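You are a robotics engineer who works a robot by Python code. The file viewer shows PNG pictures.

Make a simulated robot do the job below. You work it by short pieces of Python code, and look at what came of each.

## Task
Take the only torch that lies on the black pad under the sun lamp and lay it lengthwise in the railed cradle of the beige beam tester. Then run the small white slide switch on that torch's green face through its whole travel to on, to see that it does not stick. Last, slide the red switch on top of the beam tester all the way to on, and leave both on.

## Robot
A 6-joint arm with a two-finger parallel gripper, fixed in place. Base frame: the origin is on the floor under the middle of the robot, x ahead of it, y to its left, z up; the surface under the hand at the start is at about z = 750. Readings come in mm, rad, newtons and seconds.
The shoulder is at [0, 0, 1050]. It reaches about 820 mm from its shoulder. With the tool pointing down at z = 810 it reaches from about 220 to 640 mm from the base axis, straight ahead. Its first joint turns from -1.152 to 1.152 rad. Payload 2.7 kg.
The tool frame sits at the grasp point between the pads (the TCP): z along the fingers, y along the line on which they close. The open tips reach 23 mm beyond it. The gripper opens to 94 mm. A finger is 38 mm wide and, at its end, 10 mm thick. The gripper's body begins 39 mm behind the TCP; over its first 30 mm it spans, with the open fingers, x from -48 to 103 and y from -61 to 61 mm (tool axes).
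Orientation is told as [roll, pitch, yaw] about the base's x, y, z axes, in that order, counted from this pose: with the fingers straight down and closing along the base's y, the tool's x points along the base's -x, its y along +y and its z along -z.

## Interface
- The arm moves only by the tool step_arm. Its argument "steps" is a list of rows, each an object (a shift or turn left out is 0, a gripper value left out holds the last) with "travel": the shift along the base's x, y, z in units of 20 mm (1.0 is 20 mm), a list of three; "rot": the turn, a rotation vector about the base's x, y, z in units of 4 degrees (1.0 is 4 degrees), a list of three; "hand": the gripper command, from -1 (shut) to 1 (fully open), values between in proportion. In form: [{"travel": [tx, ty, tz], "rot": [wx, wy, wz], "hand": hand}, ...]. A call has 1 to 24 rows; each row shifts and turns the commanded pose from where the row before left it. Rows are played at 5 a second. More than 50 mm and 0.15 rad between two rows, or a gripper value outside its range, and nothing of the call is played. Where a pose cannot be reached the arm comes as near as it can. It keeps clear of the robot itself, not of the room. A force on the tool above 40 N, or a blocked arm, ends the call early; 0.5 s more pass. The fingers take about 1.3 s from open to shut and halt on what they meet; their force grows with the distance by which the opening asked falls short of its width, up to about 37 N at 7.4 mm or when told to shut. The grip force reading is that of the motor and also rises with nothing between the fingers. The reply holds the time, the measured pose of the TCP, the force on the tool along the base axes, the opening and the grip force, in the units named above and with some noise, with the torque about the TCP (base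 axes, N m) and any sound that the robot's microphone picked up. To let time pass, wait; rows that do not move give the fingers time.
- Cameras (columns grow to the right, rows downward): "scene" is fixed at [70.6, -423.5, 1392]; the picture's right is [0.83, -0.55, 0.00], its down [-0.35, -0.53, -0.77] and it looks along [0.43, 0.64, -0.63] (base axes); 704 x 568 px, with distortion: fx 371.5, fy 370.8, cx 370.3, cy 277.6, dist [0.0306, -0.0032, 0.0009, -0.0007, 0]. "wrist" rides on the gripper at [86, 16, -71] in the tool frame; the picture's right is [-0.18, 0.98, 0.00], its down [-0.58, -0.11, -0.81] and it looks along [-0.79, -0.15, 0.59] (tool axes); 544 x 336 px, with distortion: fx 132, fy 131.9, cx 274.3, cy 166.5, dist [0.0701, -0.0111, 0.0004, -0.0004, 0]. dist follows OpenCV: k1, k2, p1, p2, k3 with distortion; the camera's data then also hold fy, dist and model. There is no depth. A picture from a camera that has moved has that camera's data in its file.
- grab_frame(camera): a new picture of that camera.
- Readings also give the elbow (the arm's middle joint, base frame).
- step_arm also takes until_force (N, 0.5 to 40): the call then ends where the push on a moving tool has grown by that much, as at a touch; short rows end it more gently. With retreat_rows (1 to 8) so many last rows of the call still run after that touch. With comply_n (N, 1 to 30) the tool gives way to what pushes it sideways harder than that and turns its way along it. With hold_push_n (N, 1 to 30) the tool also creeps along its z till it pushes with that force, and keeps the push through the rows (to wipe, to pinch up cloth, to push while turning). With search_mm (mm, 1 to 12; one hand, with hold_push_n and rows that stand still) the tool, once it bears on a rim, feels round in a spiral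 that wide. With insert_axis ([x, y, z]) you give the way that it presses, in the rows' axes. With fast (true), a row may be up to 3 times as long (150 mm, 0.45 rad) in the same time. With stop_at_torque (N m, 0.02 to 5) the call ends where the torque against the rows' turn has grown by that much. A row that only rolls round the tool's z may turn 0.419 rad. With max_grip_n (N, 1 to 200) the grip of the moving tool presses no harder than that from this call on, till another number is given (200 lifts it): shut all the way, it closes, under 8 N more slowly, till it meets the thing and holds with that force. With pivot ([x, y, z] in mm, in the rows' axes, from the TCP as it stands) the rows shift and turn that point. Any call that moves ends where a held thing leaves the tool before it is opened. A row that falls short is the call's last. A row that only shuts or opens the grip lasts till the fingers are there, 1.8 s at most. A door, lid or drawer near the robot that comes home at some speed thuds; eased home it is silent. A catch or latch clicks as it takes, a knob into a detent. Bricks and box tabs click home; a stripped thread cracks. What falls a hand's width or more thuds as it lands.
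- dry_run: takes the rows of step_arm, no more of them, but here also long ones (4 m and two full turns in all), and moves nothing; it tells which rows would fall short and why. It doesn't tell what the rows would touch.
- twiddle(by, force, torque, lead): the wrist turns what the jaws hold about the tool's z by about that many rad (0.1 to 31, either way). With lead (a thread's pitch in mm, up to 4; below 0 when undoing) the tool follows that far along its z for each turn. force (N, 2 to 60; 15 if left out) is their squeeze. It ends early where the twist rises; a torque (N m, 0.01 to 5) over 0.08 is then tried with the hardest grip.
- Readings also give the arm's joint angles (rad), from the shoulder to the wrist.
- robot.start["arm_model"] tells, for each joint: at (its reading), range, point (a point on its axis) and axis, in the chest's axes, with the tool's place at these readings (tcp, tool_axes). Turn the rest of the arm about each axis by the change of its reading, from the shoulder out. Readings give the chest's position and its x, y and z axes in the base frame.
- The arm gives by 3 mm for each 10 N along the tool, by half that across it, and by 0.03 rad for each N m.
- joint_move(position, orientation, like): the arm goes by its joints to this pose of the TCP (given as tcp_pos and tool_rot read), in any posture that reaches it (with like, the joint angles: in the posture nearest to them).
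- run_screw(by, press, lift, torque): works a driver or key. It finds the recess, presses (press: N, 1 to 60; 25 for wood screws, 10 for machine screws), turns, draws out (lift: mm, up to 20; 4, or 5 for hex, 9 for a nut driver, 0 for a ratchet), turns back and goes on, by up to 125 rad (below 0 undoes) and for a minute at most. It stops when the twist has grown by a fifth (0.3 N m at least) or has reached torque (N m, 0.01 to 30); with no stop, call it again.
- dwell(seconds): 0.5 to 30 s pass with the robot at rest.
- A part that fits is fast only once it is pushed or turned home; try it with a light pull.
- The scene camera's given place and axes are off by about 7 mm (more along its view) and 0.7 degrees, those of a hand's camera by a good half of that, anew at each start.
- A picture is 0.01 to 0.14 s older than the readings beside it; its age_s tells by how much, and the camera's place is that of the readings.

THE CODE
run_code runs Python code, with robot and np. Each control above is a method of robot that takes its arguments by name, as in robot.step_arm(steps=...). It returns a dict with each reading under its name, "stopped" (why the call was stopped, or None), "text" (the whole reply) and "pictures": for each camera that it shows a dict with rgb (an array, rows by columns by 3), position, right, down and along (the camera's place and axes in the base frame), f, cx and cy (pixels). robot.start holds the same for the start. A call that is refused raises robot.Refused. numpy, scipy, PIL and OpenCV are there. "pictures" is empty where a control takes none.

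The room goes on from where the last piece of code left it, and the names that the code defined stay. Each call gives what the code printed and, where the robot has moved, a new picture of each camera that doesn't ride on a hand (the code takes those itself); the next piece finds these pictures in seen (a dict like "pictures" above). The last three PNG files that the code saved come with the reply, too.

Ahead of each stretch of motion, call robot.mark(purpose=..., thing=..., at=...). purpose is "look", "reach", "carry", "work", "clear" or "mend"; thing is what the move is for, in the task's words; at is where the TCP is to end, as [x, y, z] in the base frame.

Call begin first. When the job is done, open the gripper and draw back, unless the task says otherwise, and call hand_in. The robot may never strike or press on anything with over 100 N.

Request:
begin()

```text
The code runs in /workdir/runs/start0.
clock: 0.0
tcp_pos: [440.5, 66.6, 1124.6]
tool_rot: [0.001, 0.001, -0.001]
contact_force: [-1.0, 0.3, -0.6]
ft_torque: [-0.04, -0.01, 0.01]
gripper_width: 94.2
finger_force: 0.0
joint angles: [-0.257, 0.316, 0.0, 1.496, 0.0, 1.33, 0.257]
elbow: [122.9, 33.9, 1346.3]
chest position: [-0.3, -0.6, 1049.9]
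chest axes: [[1.0, 0.0, 0.0], [0.0, 1.0, 0.0], [0.0, 0.0, 1.0]]
at 0 s; pictures: scene
```

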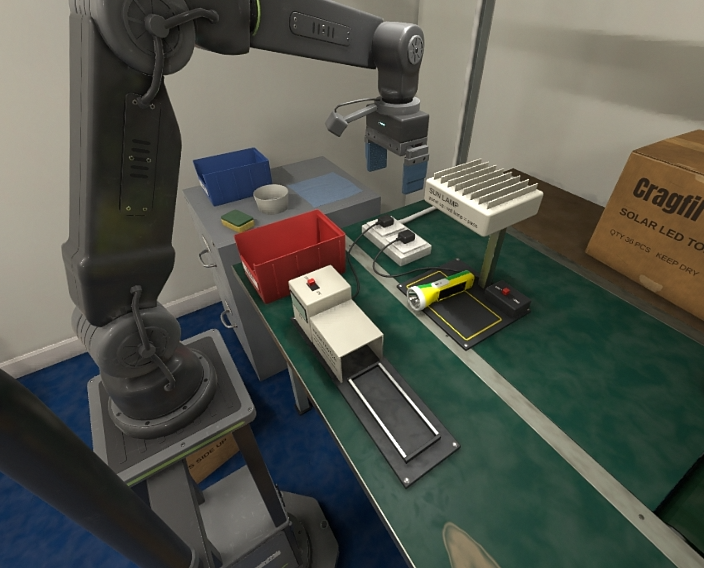

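```python
from PIL import Image
import cv2
print(robot.start.keys())
print(robot.start['arm_model'])
s=robot.grab_frame(camera='scene'); w=robot.grab_frame(camera='wrist')
print(w['text'])
S0=s['pictures']['scene']; W0=w['pictures']['wrist']
print({k:v for k,v in S0.items() if k!='rgb'})
print({k:v for k,v in W0.items() if k!='rgb'})
def save(p,name,box=None,k=3):
    im=Image.fromarray(p['rgb'] if isinstance(p,dict) else p)
    if box: im=im.crop(box)
    im=im.resize((int(im.width*k),int(im.height*k)),Image.LANCZOS); im.save(name)
save(W0,'w.png',k=2.5)
save(S0,'s1.png',(380,140,560,360),5)
save(S0,'s2.png',(270,250,480,500),4.5)
```

```text
dict_keys(['stopped', 'text', 'clock', 'tcp_pos', 'tool_rot', 'contact_force', 'ft_torque', 'gripper_width', 'finger_force', 'joint angles', 'elbow', 'chest position', 'chest axes', 'pictures', 'arm_model'])
{'at': [-0.25709, 0.31521, 0.0, 1.4961, 0.00052, 1.32977, 0.25674], 'range': [[-1.11701, 1.11701], [-1.46608, 2.05949], [0.0, 0.0], [0.03491, 2.56563], [-2.86234, 2.86234], [-2.00713, 2.00713], [-3.00197, 3.00197]], 'point': [[0.0, 0.0, -117.0], [0.0, 0.0, 0.0], [28.8, 7.6, 91.3], [121.9, 32.0, 295.5], [224.6, 59.0, 298.5], [441.3, 65.8, 246.6], [441.4, 65.8, 181.6]], 'axis': [[0.0, 0.0, -1.0], [-0.2543, 0.9671, 0.0], [0.0, 0.0, 0.0], [-0.2543, 0.9671, 0.0], [0.9393, 0.2469, -0.2382], [-0.2542, 0.9672, 0.0004], [0.0004, 0.0006, -1.0]], 'slides': [False, False, False, False, False, False, False], 'tcp': [441.4, 65.9, 74.6], 'tool_axes': [[-1.0, -0.0003, -0.0004], [-0.0003, 1.0, 0.0006], [0.0004, 0.0006, -1.0]]}
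taken
{'position': array([  70.6, -423.5, 1392. ]), 'right': array([ 0.8342, -0.5515,  0.    ]), 'down': array([-0.3501, -0.5295, -0.7727]), 'along': array([ 0.4262,  0.6446, -0.6347]), 'f': 371.5, 'cx': 370.3, 'cy': 277.6, 'fy': 370.8, 'dist': array([ 0.0306, -0.0032,  0.0009, -0.0007,  0.    ]), 'model': 'radial', 'age_s': 0.049}
{'position': array([ 355.2,   82.4, 1196.9]), 'right': array([0.1829, 0.9832, 0.0019]), 'down': array([ 0.5811, -0.1097,  0.8064]), 'along': array([ 0.793 , -0.1464, -0.5914]), 'f': 132.0, 'cx': 274.3, 'cy': 166.5, 'fy': 131.9, 'dist': array([ 0.0701, -0.0111,  0.0004, -0.0004,  0.    ]), 'model': 'radial', 'age_s': 0.041}
at 0 s; pictures: w.png, s1.png, s2.png
```

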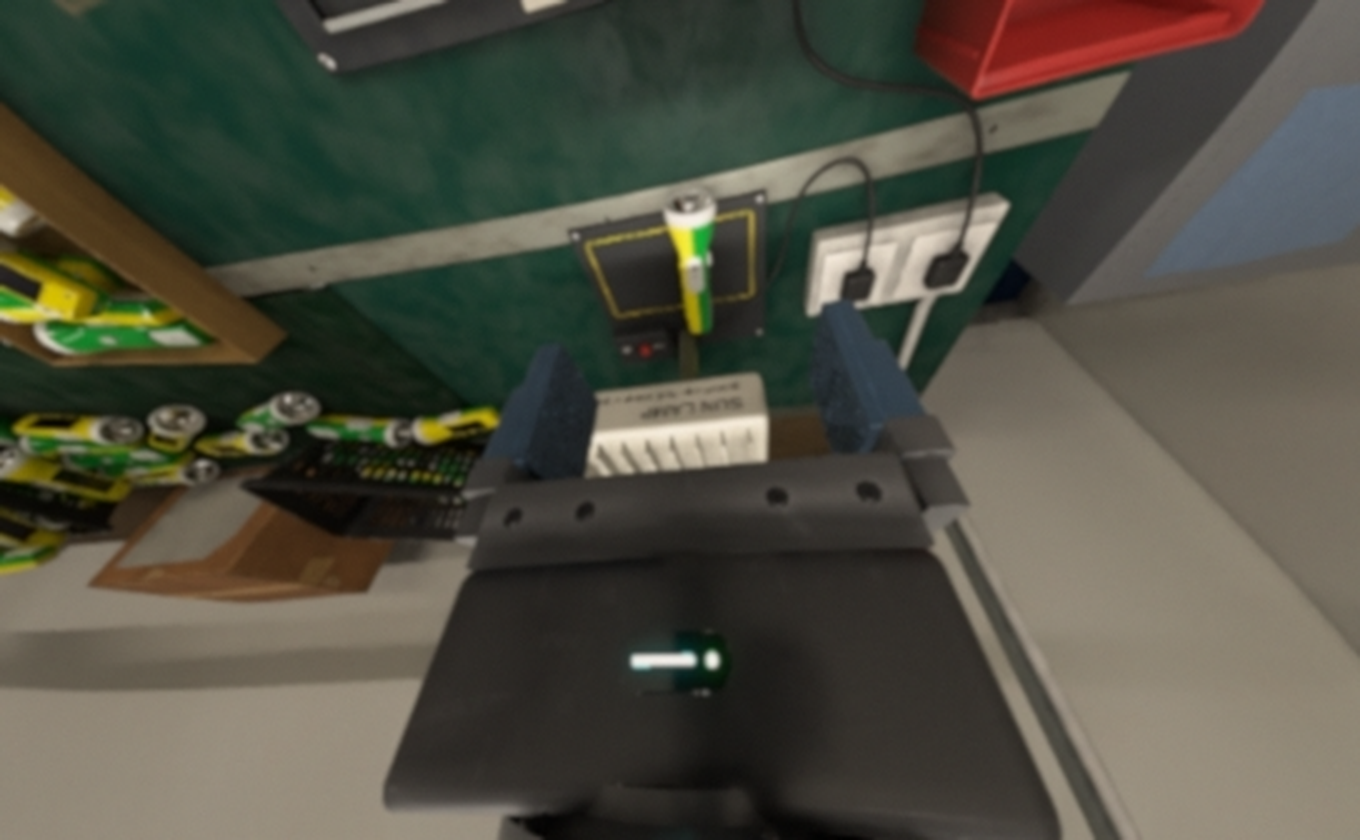

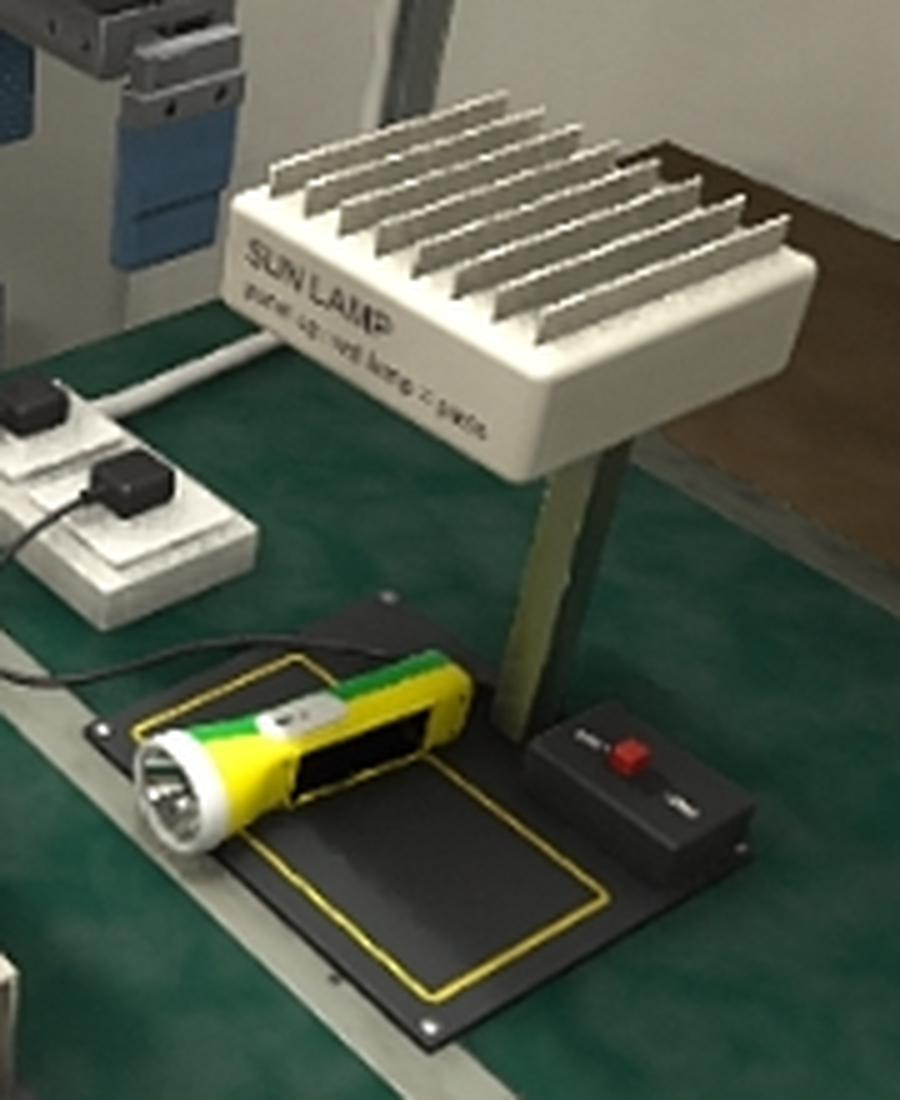

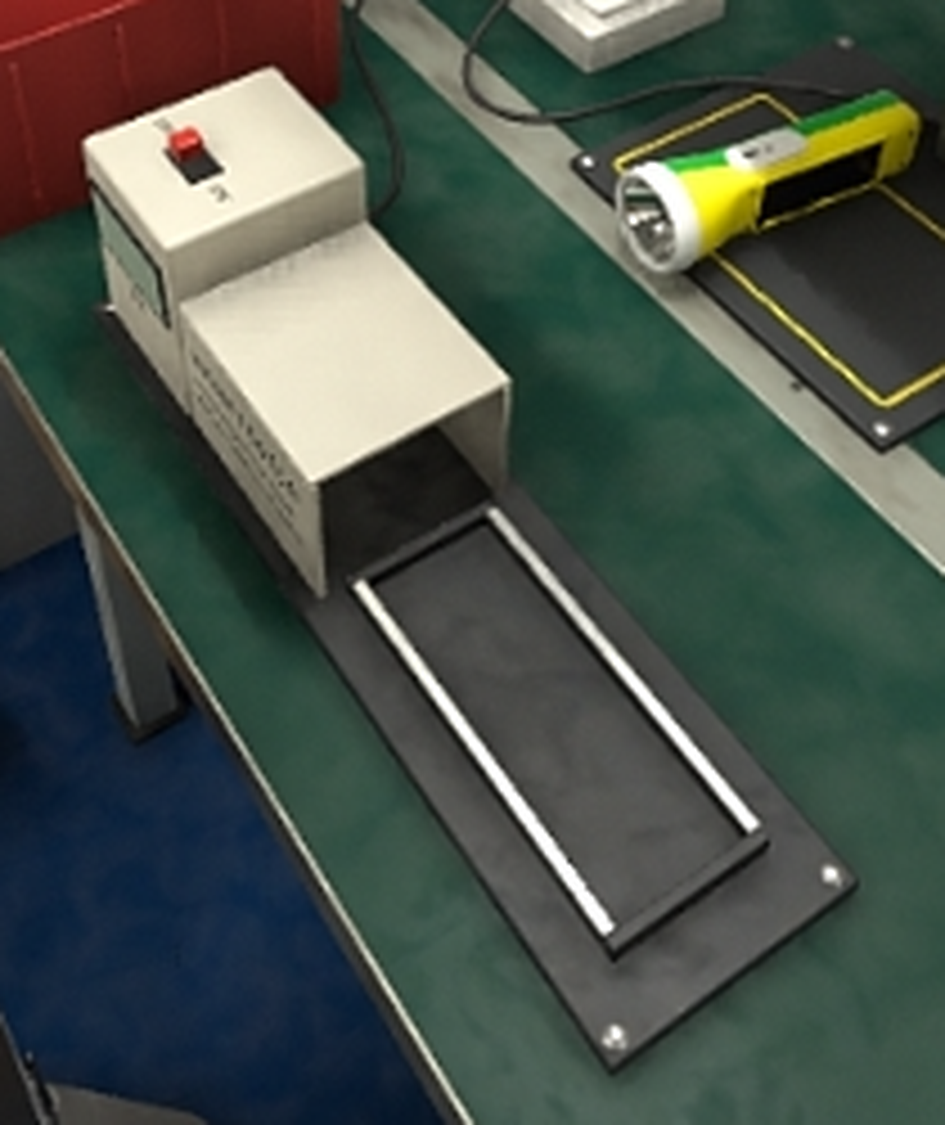

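```python
def grab(cam,n=6):
    ps=[robot.grab_frame(camera=cam)['pictures'][cam] for _ in range(n)]
    p=dict(ps[-1]); p['rgb']=np.clip(np.mean([q['rgb'].astype(float) for q in ps],0),0,255).round().astype(np.uint8)
    for k in ['position','right','down','along']: p[k]=np.mean([q[k] for q in ps],0)
    return p
def KK(p): return np.array([[p['f'],0,p['cx']],[0,p['fy'],p['cy']],[0,0,1.]])
def RR(p): return np.array([p['right'],p['down'],p['along']])
def ray(p,u,v):
    x=cv2.undistortPointsIter(np.array([[[u,v]]],float),KK(p),np.array(p['dist']),None,None,(3,100,1e-9))[0,0]
    d=RR(p).T@np.array([x[0],x[1],1]); return np.array(p['position']),d/np.linalg.norm(d)
def onz(p,u,v,z):
    o,d=ray(p,u,v); return o+d*(z-o[2])/d[2]
def proj(p,P):
    P=np.atleast_2d(np.array(P,float)); c=(P-p['position'])@RR(p).T
    return cv2.projectPoints(c,np.zeros(3),np.zeros(3),KK(p),np.array(p['dist']))[0][:,0]
def tri(*obs):
    A=np.zeros((3,3));b=np.zeros(3);rs=[]
    for p,u,v in obs:
        o,d=ray(p,u,v);M=np.eye(3)-np.outer(d,d);A+=M;b+=M@o;rs.append((M,o))
    X=np.linalg.solve(A,b); return X,[round(float(np.linalg.norm(M@(X-o))),1) for M,o in rs]
from PIL import ImageDraw
def zoom(p,name,box,k,grid=10,pts=None,gamma=1):
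    a=p['rgb']
    if gamma!=1: a=((a/255.)**gamma*255).astype(np.uint8)
    im=Image.fromarray(a).crop(box); im=im.resize((int(im.width*k),int(im.height*k)),Image.BICUBIC)
    d=ImageDraw.Draw(im)
    if grid:
        for u in range((box[0]//grid+1)*grid,box[2],grid):
            x=(u-box[0]+.5)*k; d.line([x,0,x,8],fill='cyan'); d.text((x-8,9),str(u),fill='cyan')
        for v in range((box[1]//grid+1)*grid,box[3],grid):
            y=(v-box[1]+.5)*k; d.line([0,y,8,y],fill='cyan'); d.text((10,y-5),str(v),fill='cyan')
    if pts is not None:
        for u,v in proj(p,pts):
            x=(u-box[0]+.5)*k;y=(v-box[1]+.5)*k; d.ellipse([x-2,y-2,x+2,y+2],fill='magenta')
    im.save(name)
def unz(box,k,x,y): return (x/k-.5+box[0], y/k-.5+box[1])
np.set_printoptions(precision=1,suppress=True)
S0=grab('scene',10);W0=grab('wrist',10)
zoom(W0,'w.png',(215,60,325,200),8)
zoom(S0,'s1.png',(390,250,540,360),8)
zoom(S0,'s2.png',(280,255,400,395),8)
```

```text
at 0 s; pictures: w.png, s1.png, s2.png
```

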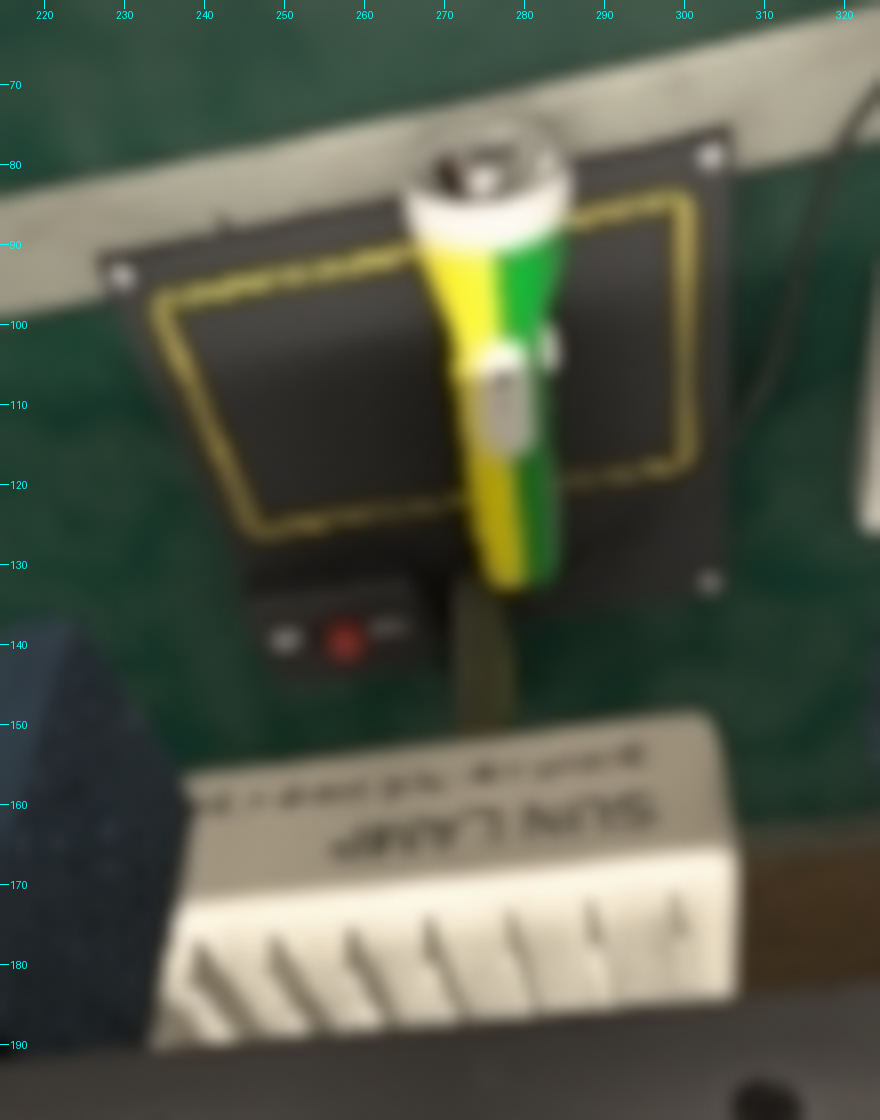

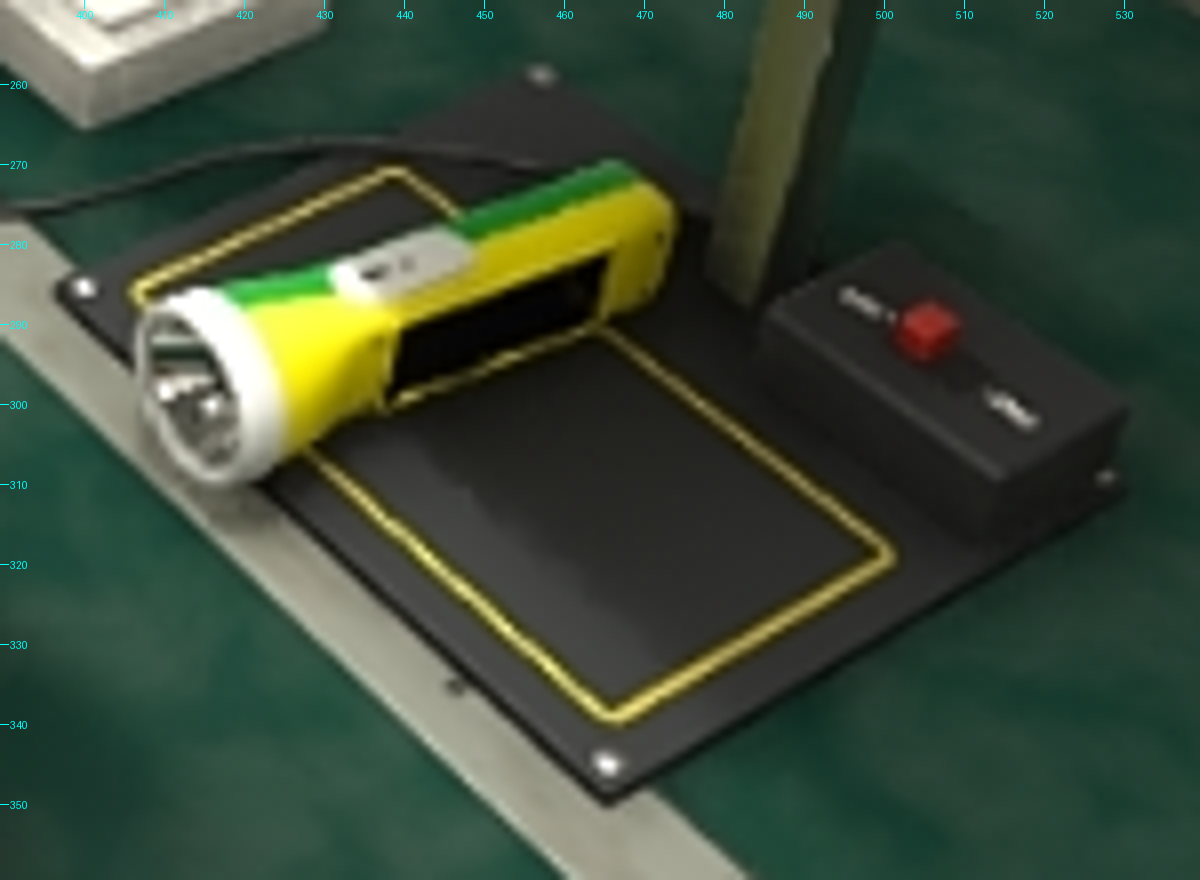

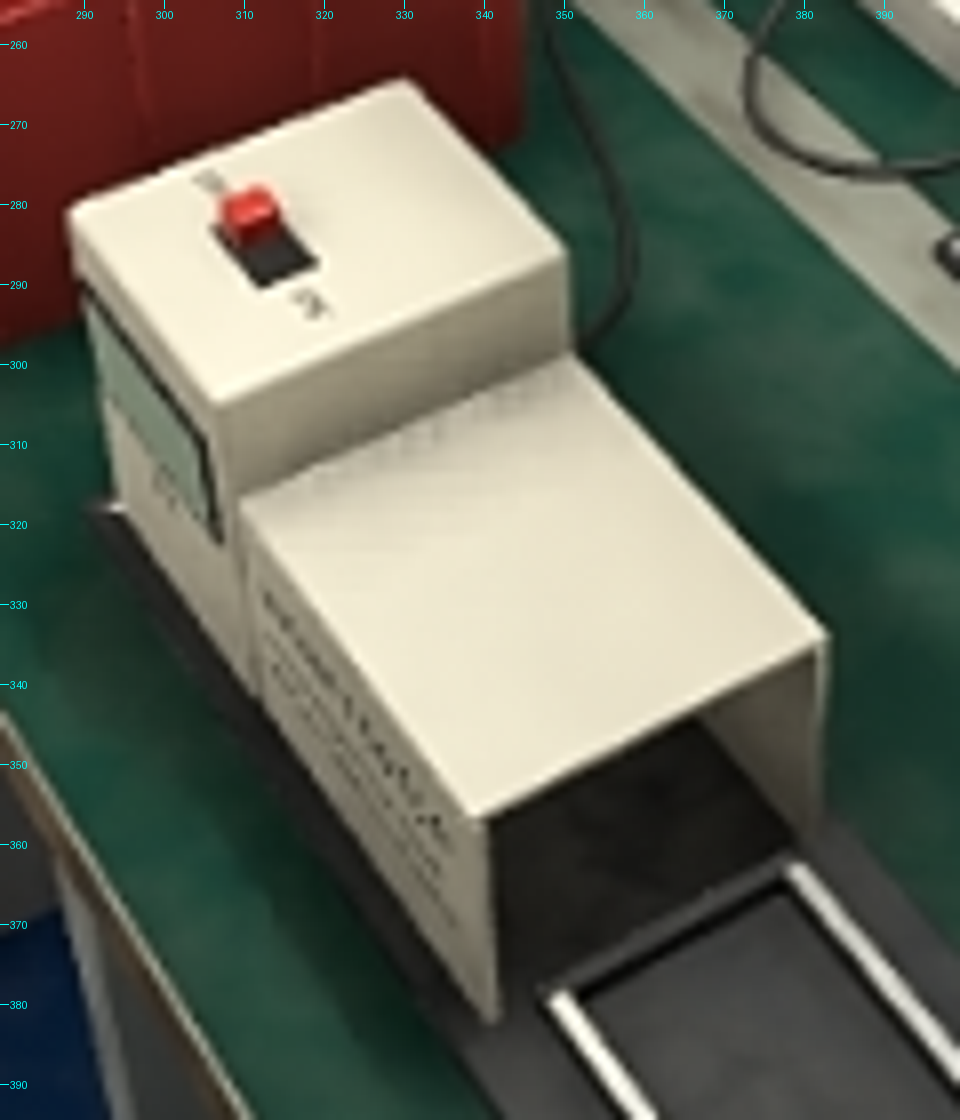

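```python
bw=(215,60,325,200); b1=(390,250,540,360); b2=(280,255,400,395)
def T(sx,sy,wx,wy): return tri((S0,*unz(b1,8,sx,sy)),(W0,*unz(bw,8,wx,wy)))
print('screw FL',T(85,288,711,156)); print('screw FR',T(607,764,122,276)); print('screw BL',T(542,75,709,581))
print('yel FL',T(133,293,686,198),'FR',T(613,719,160,303),'BR',T(892,555,256,532),'BL',T(395,171,686,464))
print('red lamp sw',T(928,322,345,642))
print('plate slot',T(374,272,503,380))
print('lens centre',T(190,392,487,170))
print('tail top',T(640,182,525,585))
print('head seam',T(237,308,496,252))
bl=(380,140,560,360)
def T2(sx,sy,wx,wy): return tri((S0,*unz(bl,5,sx,sy)),(W0,*unz(bw,8,wx,wy)))
print('lamp top front-left',T2(233,200,733,855)); print('lamp bottom front-left',T2(224,300,710,714))
for nm,(x,y) in dict(FRtop=(535,382),BRtop=(815,260)).items(): print(nm,[onz(S0,*unz(bl,5,x,y),z) for z in (1000,1020,1040)])
print('FRbot',[onz(S0,*unz(bl,5,517,482),z) for z in (960,980,1000)])
bc=(270,250,480,500)
for nm,(x,y) in dict(railL0=(360,585),railL1=(607,930),railR0=(493,512),railR1=(753,828)).items(): print(nm,onz(S0,*unz(bc,4.5,x,y),765))
for nm,(x,y) in dict(scr1=(615,1037),scr2=(831,875),hoodL=(322,597),hoodR=(503,492)).items(): print(nm,onz(S0,*unz(bc,4.5,x,y),757))
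print('tester screw',tri((S0,*unz(bc,4.5,831,875)),(W0,*unz((0,0),2.5,327,62))))
zoom(W0,'w.png',(100,0,260,50),8)
zoom(S0,'s1.png',(330,350,470,495),7)
```

```text
screw FL (array([528.9, 133.2, 776.6]), [0.6, 0.6])
screw FR (array([535.5, -92.4, 763.4]), [1.9, 1.9])
screw BL (array([718. , 131.1, 780.6]), [5.9, 5.9])
yel FL (array([541.4, 124.6, 774.6]), [0.8, 0.8]) FR (array([547.4, -82.1, 764.2]), [2.2, 2.2]) BR (array([656.7, -82.8, 766.2]), [3.5, 3.5]) BL (array([647.6, 122.1, 778.5]), [2.0, 2.0])
red lamp sw (array([697.5, -47.1, 808.7]), [5.0, 5.0])
plate slot (array([570.8,  52.1, 820.2]), [1.9, 1.9])
lens centre (array([509. ,  57.4, 800.1]), [0.4, 0.4])
tail top (array([674. ,  45.4, 812.1]), [3.2, 3.2])
head seam (array([523.5,  57.6, 825.4]), [1.0, 1.0])
lamp top front-left (array([ 550.4,  102.9, 1065. ]), [5.0, 5.0])
lamp bottom front-left (array([ 551. ,  103.1, 1021.4]), [4.3, 4.3])
FRtop [array([ 646.9,   10.3, 1000. ]), array([ 617.5,  -11.8, 1020. ]), array([ 588.1,  -33.9, 1040. ])]
BRtop [array([ 836.2,   17.1, 1000. ]), array([ 797.2,   -5.4, 1020. ]), array([ 758.1,  -27.9, 1040. ])]
FRbot [array([636.5,   0.1, 960. ]), array([610.3, -19.5, 980. ]), array([ 584.1,  -39.1, 1000. ])]
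railL0 [280.8 -30.6 765. ]
railL1 [ 279.9 -210.3  765. ]
railR0 [352.3 -30.5 765. ]
railR1 [ 351.3 -210.4  765. ]
scr1 [ 261.9 -239.   757. ]
scr2 [ 367.5 -238.3  757. ]
hoodL [266.2 -21.7 757. ]
hoodR [366.3 -18.5 757. ]
tester screw (array([ 367. , -238.8,  758.5]), [0.3, 0.3])
at 0 s; pictures: w.png, s1.png
```

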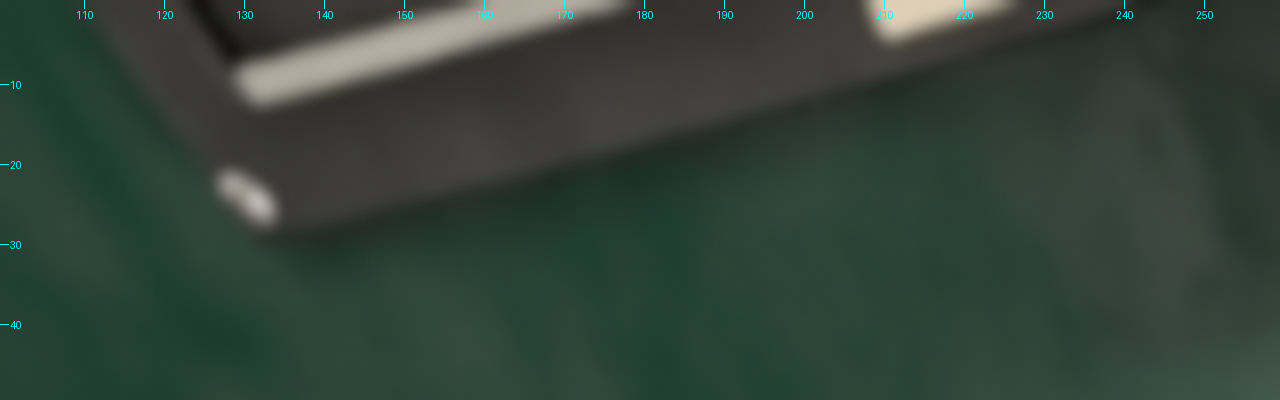

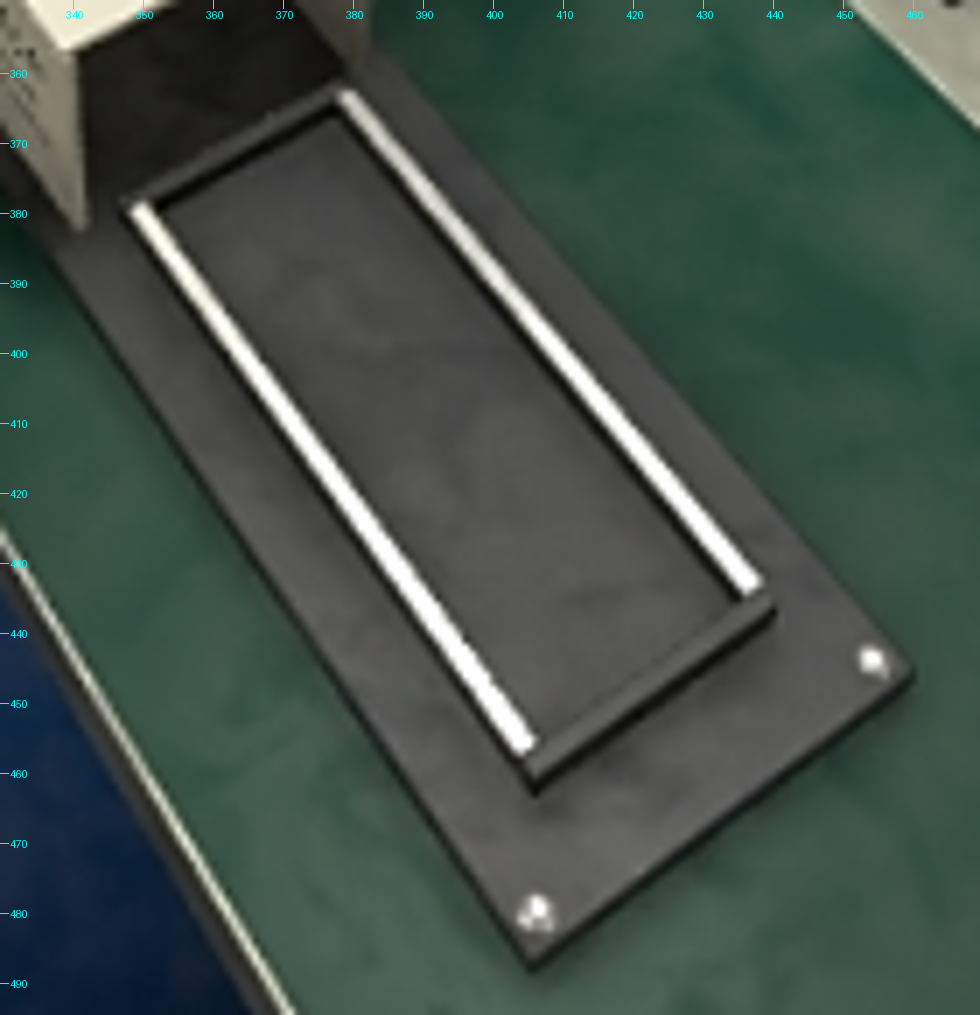

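```python
from scipy.spatial.transform import Rotation as Rot
R0=np.diag([-1.,1,-1])
def Rtool(rpy): return Rot.from_euler('xyz',rpy).as_matrix()@R0
tcp0=np.array([441.0,66.0,1124.6])
pts=[[0,0,0],[86,16,-71]]+[[sx*19,sy*y,23] for sx in(1,-1) for sy in (1,-1) for y in (47,57)]+[[0,0,-172],[0,0,-107]]+[[x,y,z] for x in(-48,103) for y in (-61,61) for z in(-39,-69)]
zoom(S0,'s1.png',(310,10,450,210),6,pts=[tcp0+R0@np.array(p) for p in pts])
S0=grab('scene',30)
def rect(p,O,U,V,nu,nv,k):
    uu,vv=np.meshgrid(np.arange(int(nu*k))/k,np.arange(int(nv*k))/k)
    P=np.array(O)+uu.reshape(-1,1)*np.array(U)+vv.reshape(-1,1)*np.array(V)
    q=proj(p,P).astype(np.float32).reshape(uu.shape+(2,))
    return cv2.remap(p['rgb'],q[...,0],q[...,1],cv2.INTER_CUBIC)
Image.fromarray(rect(S0,[266,190,880],[0,-1,0],[0,0,-1],220,130,5)).save('s2.png')
zoom(S0,'s3.png',(415,150,555,310),7)
for nm,(x,y) in dict(hoodFL=(480,818),hoodFR=(829,636),hoodBL=(240,499),hoodBR=(571,352)).items(): print(nm,[onz(S0,*unz(b2,8,x,y),z) for z in (825,835,845)])
for nm,(x,y) in dict(boxFL=(217,404),boxFR=(567,252),boxBL=(68,210),boxBR=(405,78),sw=(249,200)).items(): print(nm,[onz(S0,*unz(b2,8,x,y),z) for z in (860,870,880)])
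```

```text
hoodFL [array([271.1, -13.9, 825. ]), array([267.6, -21.1, 835. ]), array([264. , -28.3, 845. ])]
hoodFR [array([373.5, -12.5, 825. ]), array([368.2, -19.8, 835. ]), array([362.8, -27. , 845. ])]
hoodBL [array([270.8, 113.7, 825. ]), array([267.2, 104.2, 835. ]), array([263.7,  94.7, 845. ])]
hoodBR [array([374. , 114.5, 825. ]), array([368.6, 105.1, 835. ]), array([363.3,  95.6, 845. ])]
boxFL [array([268.7, 114.8, 860. ]), array([265. , 104.7, 870. ]), array([261.3,  94.6, 880. ])]
boxFR [array([375.3, 116.6, 860. ]), array([369.6, 106.5, 870. ]), array([363.8,  96.3, 880. ])]
boxBL [array([268.7, 208.8, 860. ]), array([265. , 196.9, 870. ]), array([261.3, 185. , 880. ])]
boxBR [array([376.2, 210.5, 860. ]), array([370.5, 198.6, 870. ]), array([364.7, 186.7, 880. ])]
sw [array([312.6, 184.9, 860. ]), array([308.1, 173.5, 870. ]), array([303.6, 162.1, 880. ])]
at 0 s; pictures: s1.png, s2.png, s3.png
```

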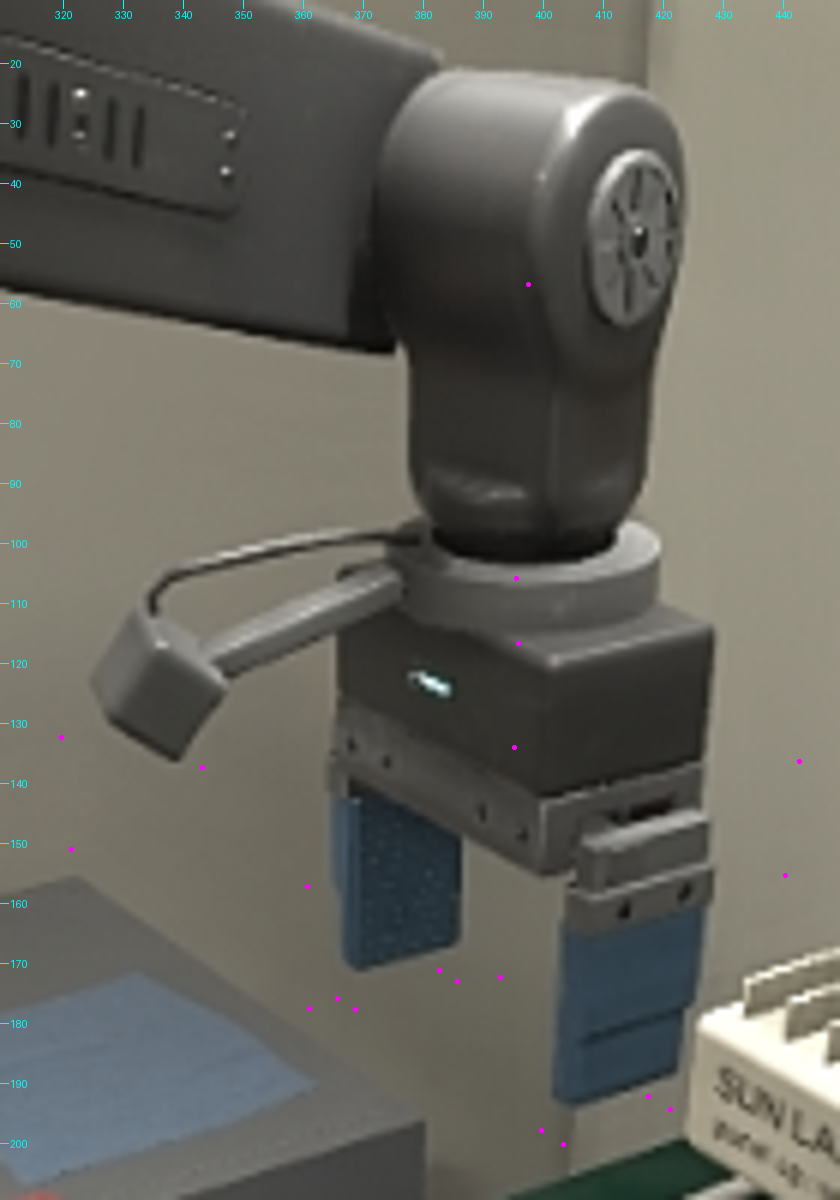

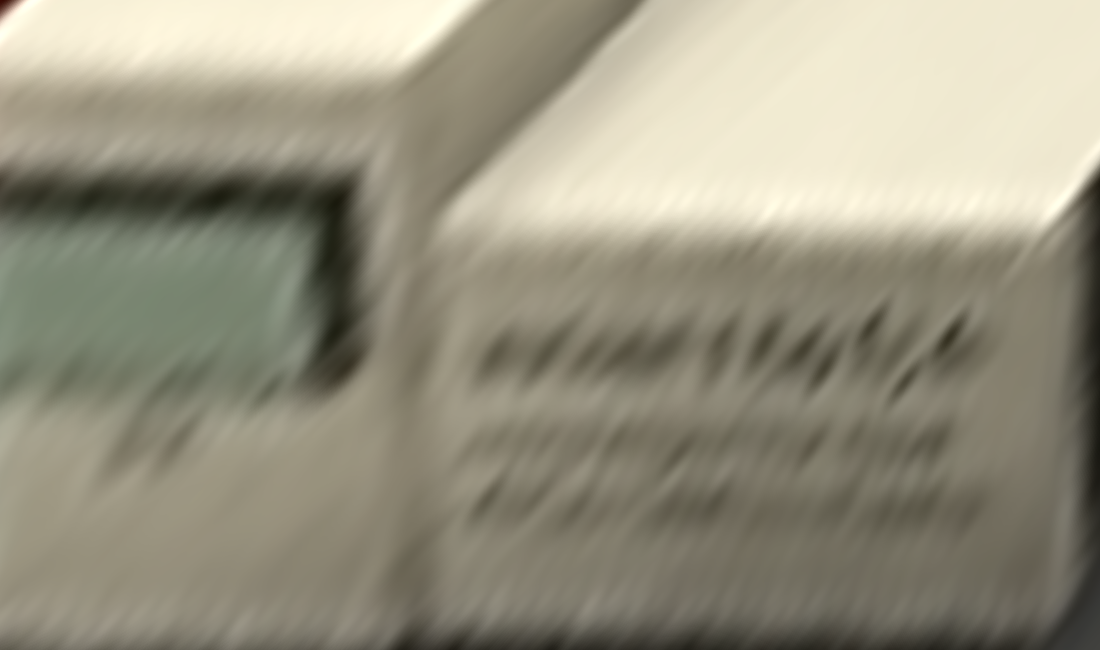

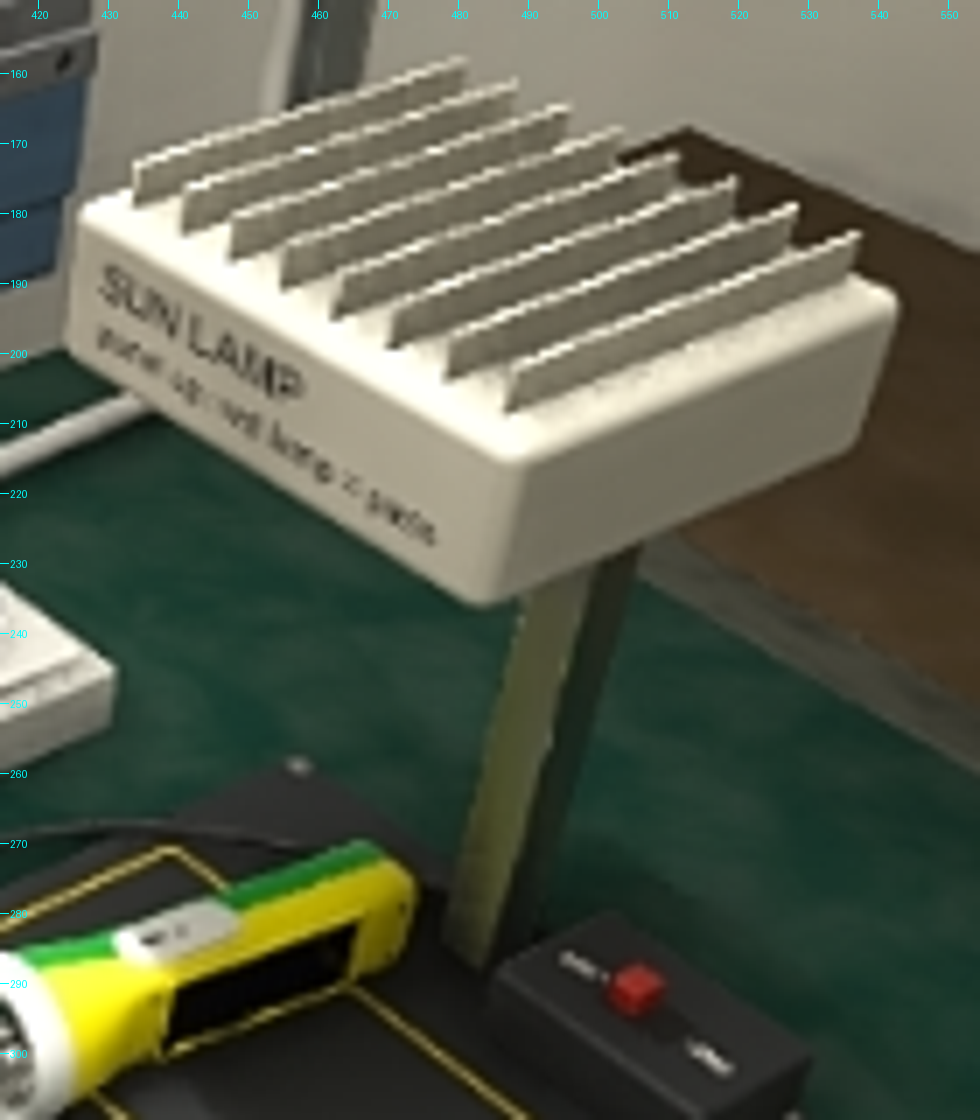

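```python
rs=[robot.grab_frame(camera='wrist') for _ in range(3)]
print(rs[0].keys())
for r in rs: print(r['pictures']['wrist']['position'], np.round(r['pictures']['wrist']['along'],4).tolist())
def setpose(p):
    # tool pose from the nominal camera mount
    Rc=RR(p).T; U,_,V=np.linalg.svd(Rc); Rc=U@V
    p['Rt']=Rc@RCT.T; p['tcp']=p['position']-p['Rt']@PCT; return p
Rt0=Rtool(robot.start['tool_rot'])
print(np.round(Rt0.T@RR(W0).T,4).tolist(), Rt0.T@(W0['position']-robot.start['tcp_pos']))
pts=[[sx*19,sy*y,23] for sx in(1,-1) for sy in (1,-1) for y in (47,57)]
t=np.array(robot.start['tcp_pos'])
zoom(W0,'w1.png',(180,120,260,210),11,pts=[t+Rt0@np.array(p) for p in pts],gamma=.6)
zoom(W0,'w2.png',(310,105,390,195),11,pts=[t+Rt0@np.array(p) for p in pts],gamma=.6)
zoom(S0,'s1.png',(355,130,435,205),12,gamma=.8)
```

```text
dict_keys(['stopped', 'text', 'taken', 'pictures'])
[ 355.2   82.4 1196.9] [0.793, -0.1464, -0.5914]
[ 355.2   82.4 1196.9] [0.793, -0.1464, -0.5914]
[ 355.2   82.4 1196.9] [0.793, -0.1464, -0.5914]
[[-0.1819, -0.5804, -0.7937], [0.9834, -0.1083, -0.1462], [-0.0011, -0.8071, 0.5905]] [ 85.4  15.8 -72.2]
at 0 s; pictures: w1.png, w2.png, s1.png
```

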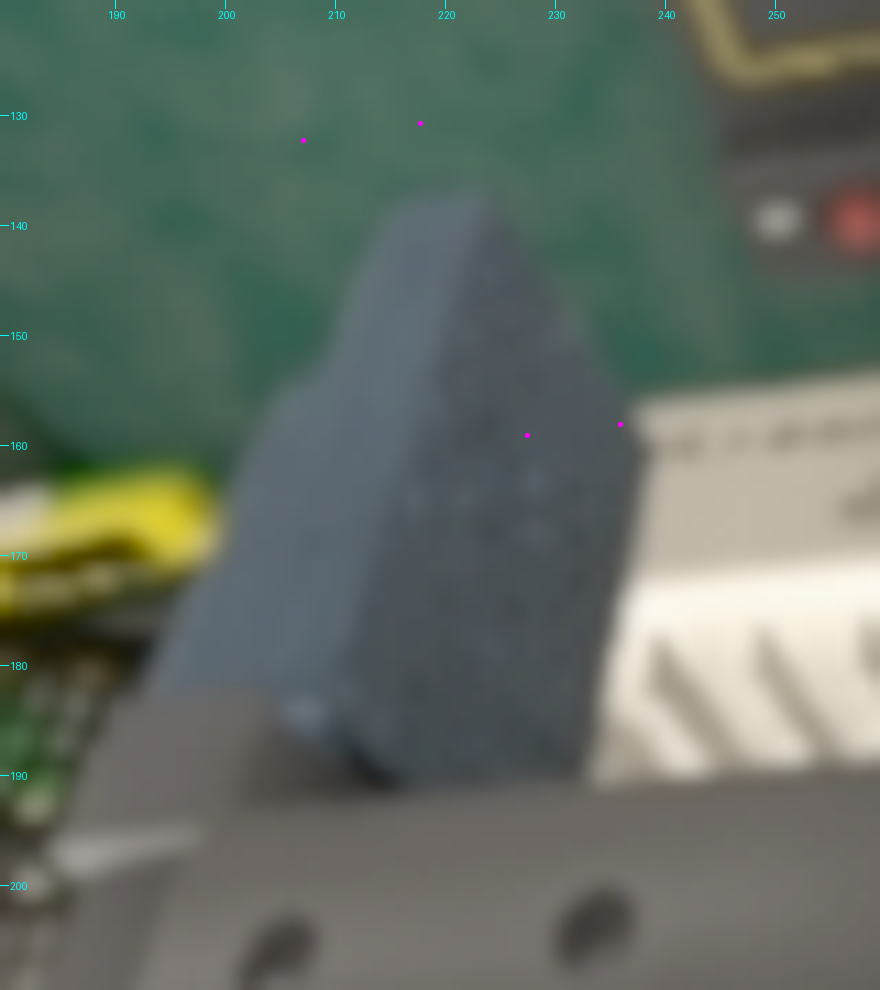

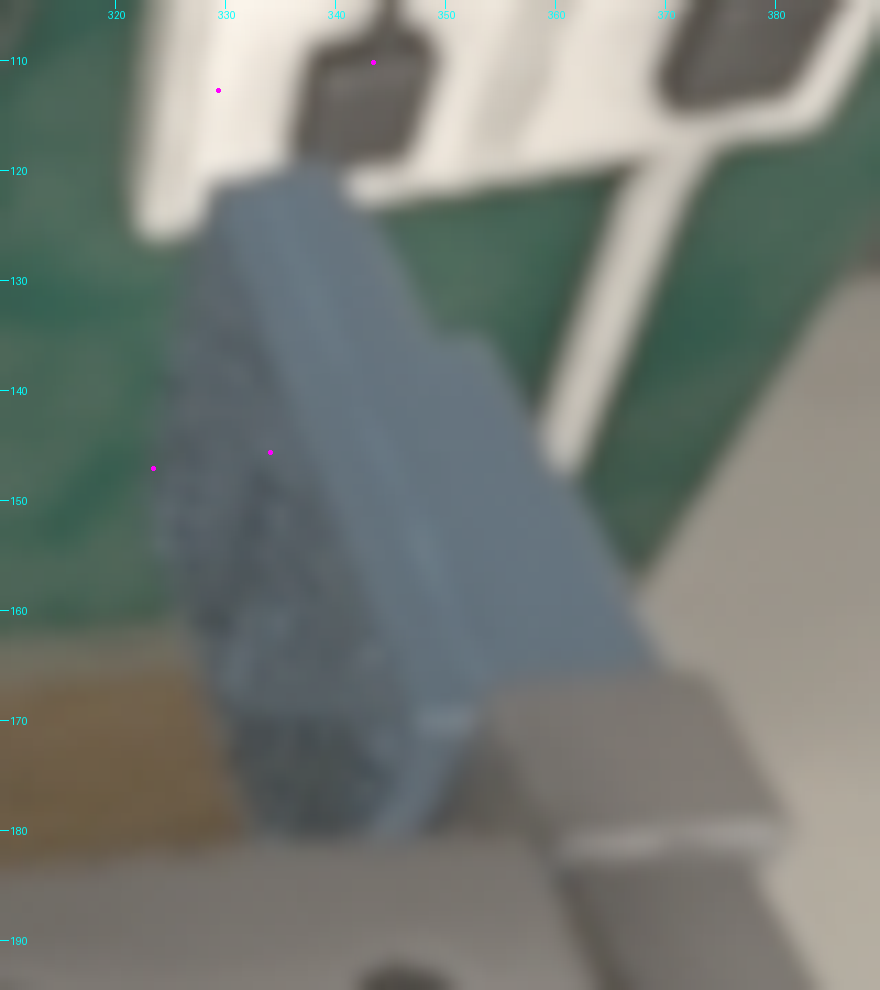

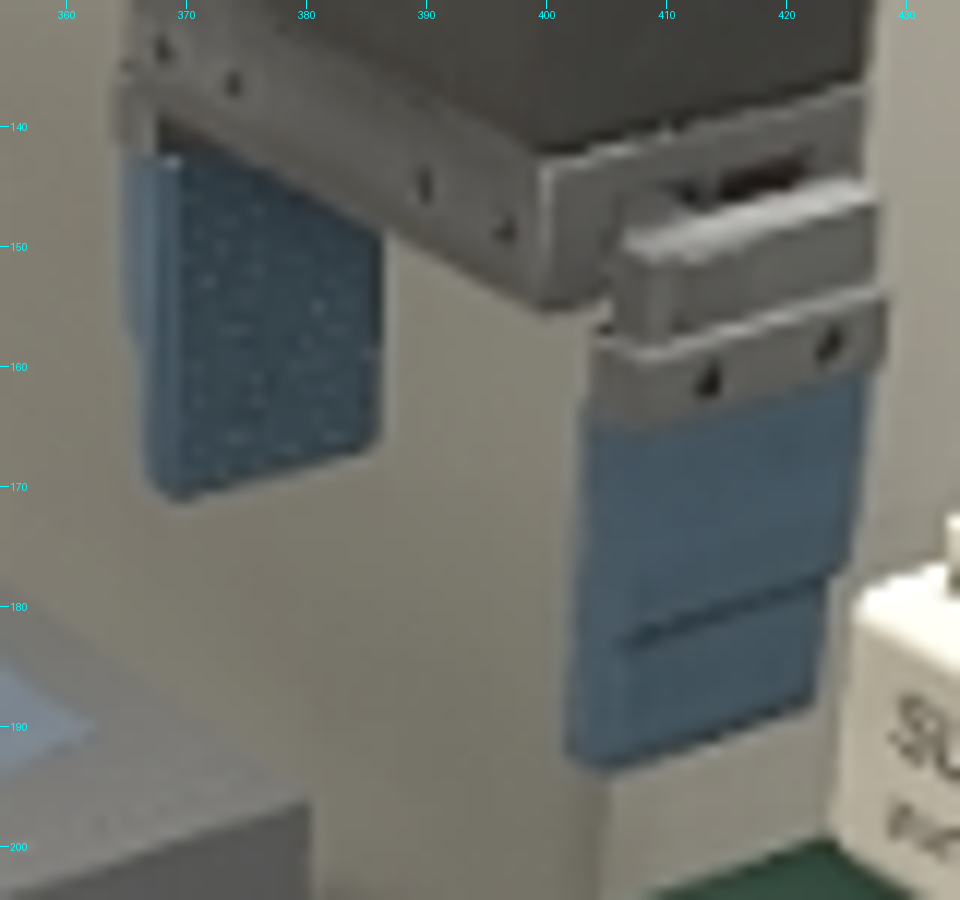

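```python
from scipy.optimize import least_squares
def orth(M):
    U,_,V=np.linalg.svd(M); return U@V
RCT=orth(Rt0.T@RR(W0).T); PCT=np.array([85.8,15.9,-71.4])
# mount: no roll, looks through the tool axis
a=np.array([-0.7935,-0.1467,0.5906]); a/=np.linalg.norm(a); r_=np.array([a[1],-a[0],0]); r_/=np.linalg.norm(r_); RCT=np.array([r_,np.cross(a,r_),a]).T
print(np.round(RCT,4).tolist())
setpose(W0); print(W0['tcp'])
V={'S0':S0,'W0':W0}
OBS=[]  # name, view, u, v, sigma
def ob(n,v,box,k,x,y,s=.5): OBS.append((n,v,*unz(box,k,x,y),s))
for n,sx,sy,wx,wy,sg in [('sFL',85,288,711,156,.3),('sFR',607,764,122,276,.3),('sBL',542,75,709,581,.3),('yFL',133,293,686,198,.4),('yFR',613,719,160,303,.4),('yBR',892,555,256,532,.4),('yBL',395,171,686,464,.4),('rsw',928,322,345,642,.8),('slot',374,272,503,380,.7),('tail',640,182,525,585,1.2),('seam',237,308,496,252,.7),('nail',457,686,223,226,.5)]:
    ob(n,'S0',b1,8,sx,sy,sg); ob(n,'W0',bw,8,wx,wy,sg)
b3=(415,150,555,310); b4=(330,350,470,495)
ob('lampTFL','S0',b3,7,80,212,1); ob('lampTFL','W0',bw,8,735,852,1)
ob('lampBFL','S0',b3,7,68,350,1); ob('lampBFL','W0',bw,8,712,712,1)
ob('ts2','S0',b4,7,872,661,.4); ob('ts2','W0',(100,0),8,248,199,.6)
ob('railR1','S0',b4,7,765,582,.7); ob('railR1','W0',(100,0),8,254,108,.9)
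ob('hoodFR','S0',b2,8,829,636,.6); ob('hoodFR','W0',(100,0),8,880,46,.9)
# points fixed on the tool: (tool xyz, view, pose view, u, v, sigma)
TOB=[]
bs=(355,130,435,205)
for P,x,y in [([18,47,22],178,502),([-18,47,22],379,447),([18,-56,22],603,774),([-18,-56,22],815,706),([18,-47,22],565,752)]: TOB.append((P,'S0','W0',*unz(bs,12,x,y),1.0))
TOB.append(([18,-47,22],'W0','W0',*unz((180,120),11,487,186),2)); TOB.append(([-18,-47,22],'W0','W0',*unz((180,120),11,652,440),2))
TOB.append(([18,47,22],'W0','W0',*unz((310,105),11,212,184),2)); TOB.append(([-18,47,22],'W0','W0',*unz((310,105),11,142,500),3))
def corr(p,x):
    q=dict(p)
    if 'Rt' in p:
        Rc=p['Rt']@Rot.from_rotvec(x[9:12]).as_matrix()@RCT; q['position']=p['tcp']+p['Rt']@(PCT+x[6:9])
    else:
        Rc=Rot.from_rotvec(x[3:6]).as_matrix()@orth(RR(p).T); q['position']=p['position']+x[0:3]
    q['right'],q['down'],q['along']=Rc.T; return q
EXTRA=[lambda P:[(P[n][2]-P['yFL'][2])/.3 for n in('yFR','yBR','yBL')]+[(P[n][2]-P['yFL'][2]-1)/.7 for n in('sFR','sFL','sBL')]+[(P['nail'][2]-751)/4,(P['yFL'][2]-P['nail'][2]-4)/2,(P['ts2'][2]-P['sFR'][2])/2]]
def BA(verbose=True):
    global X,PT
    names=sorted({o[0] for o in OBS if sum(q[0]==o[0] for q in OBS)>1})
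    wv=[k for k in V if 'Rt' in V[k]]
    P0=[tri(*[(V[o[1]],o[2],o[3]) for o in OBS if o[0]==n])[0] for n in names]
    ob_=[o for o in OBS if o[0] in names]
    n0=12+6*len(wv)
    def cams(x):
        C={}
        for k,p in V.items():
            if k in wv:
                i=12+6*wv.index(k); p=dict(p); p['tcp']=p['tcp']+x[i:i+3]; p['Rt']=Rot.from_rotvec(x[i+3:i+6]).as_matrix()@p['Rt']
            C[k]=corr(p,x)
        return C
    def f(x):
        C=cams(x); P=dict(zip(names,x[n0:].reshape(-1,3))); res=np.zeros((len(ob_),2))
        for k in C:
            idx=[i for i,o in enumerate(ob_) if o[1]==k]
            if idx: res[idx]=(proj(C[k],[P[ob_[i][0]] for i in idx])-np.array([ob_[i][2:4] for i in idx]))/np.array([[ob_[i][4]] for i in idx])
        r=list(res.ravel())
        for Pt,v,pv,u,w,s in TOB: r+=list((proj(C[v],C[pv]['tcp']+C[pv]['Rt']@np.array(Pt))[0]-[u,w])/s)
        r+=list(x[0:3]/5)+list(x[3:6]/.008)+list(x[6:9]/3)+list(x[9:12]/.005)
        for i in range(len(wv)): r+=list(x[12+6*i:15+6*i]/.6)+list(x[15+6*i:18+6*i]/.0015)
        for e in EXTRA: r+=e(P)
        return np.array(r)
    sol=least_squares(f,np.r_[np.zeros(n0),np.ravel(P0)],loss='soft_l1',f_scale=2,x_scale='jac')
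    X=sol.x[:12]; PT=dict(zip(names,sol.x[n0:].reshape(-1,3))); r=f(sol.x)
    if verbose:
        print('scene',X[:3],np.degrees(X[3:6]).round(2).tolist(),'wrist',X[6:9],np.degrees(X[9:12]).round(2).tolist(),'cost',sol.cost)
        for n in names: print(n,PT[n],[(o[1],(r[2*i:2*i+2]*o[4]).round(1).tolist()) for i,o in enumerate(ob_) if o[0]==n])
        print('tool',[(r[2*(len(ob_)+i):2*(len(ob_)+i)+2]*t[5]).round(1).tolist() for i,t in enumerate(TOB)])
    return cams(sol.x)
C=BA()
```

```text
[[-0.1818, -0.5808, -0.7935], [0.9833, -0.1074, -0.1467], [0.0, -0.807, 0.5906]]
[ 440.9   66.5 1125.4]
scene [ 2.5  7.  -0.2] [-0.77, 0.66, -0.12] wrist [ 7.7 -0.5 -4.5] [-0.14, -0.06, -0.06] cost 13.507048043176052
hoodFR [359.9 -29.5 837.8] [('S0', [0.5, -0.1]), ('W0', [0.3, -0.6])]
lampBFL [ 554.8  105.9 1009.9] [('S0', [-0.1, 0.1]), ('W0', [0.0, 0.2])]
lampTFL [ 553.5  105.1 1055.3] [('S0', [0.0, -0.0]), ('W0', [-0.0, -0.0])]
nail [521.7 -49.9 750.7] [('S0', [0.3, -0.3]), ('W0', [-0.1, -0.4])]
railR1 [ 347.2 -215.9  767.3] [('S0', [0.0, -0.0]), ('W0', [0.0, -0.0])]
rsw [698.2 -49.6 798.5] [('S0', [-0.1, 0.1]), ('W0', [-0.0, 0.3])]
sBL [730.6 137.2 756.6] [('S0', [-0.1, 0.4]), ('W0', [0.2, 0.5])]
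sFL [531.4 137.3 756.4] [('S0', [-0.0, -0.0]), ('W0', [-0.0, 0.0])]
sFR [531.6 -96.1 756.2] [('S0', [-0.1, -0.1]), ('W0', [-0.2, 0.2])]
seam [523.3  57.5 811.7] [('S0', [0.1, -0.0]), ('W0', [0.0, -0.1])]
slot [571.8  52.1 806. ] [('S0', [0.1, -0.0]), ('W0', [0.0, -0.1])]
tail [677.3  45.5 797.3] [('S0', [0.2, -0.1]), ('W0', [0.0, -0.3])]
ts2 [ 360.6 -241.9  756.3] [('S0', [0.1, -0.0]), ('W0', [0.1, -0.1])]
yBL [655.7 127.1 755.4] [('S0', [0.4, 0.0]), ('W0', [0.2, -0.4])]
yBR [656.3 -85.7 755.4] [('S0', [-0.0, 0.1]), ('W0', [0.1, 0.0])]
yFL [543.8 127.9 755.4] [('S0', [0.0, -0.1]), ('W0', [-0.1, -0.0])]
yFR [544.5 -85.5 755.4] [('S0', [-0.1, 0.1]), ('W0', [-0.0, 0.2])]
tool [[0.3, -0.2], [-0.2, -0.3], [-0.2, -0.1], [-0.7, -0.1], [-0.4, -0.4], [-0.1, 0.1], [0.1, 0.5], [-1.7, -0.6], [-0.2, -0.2]]
at 0 s; pictures: none, as the robot has not moved
```

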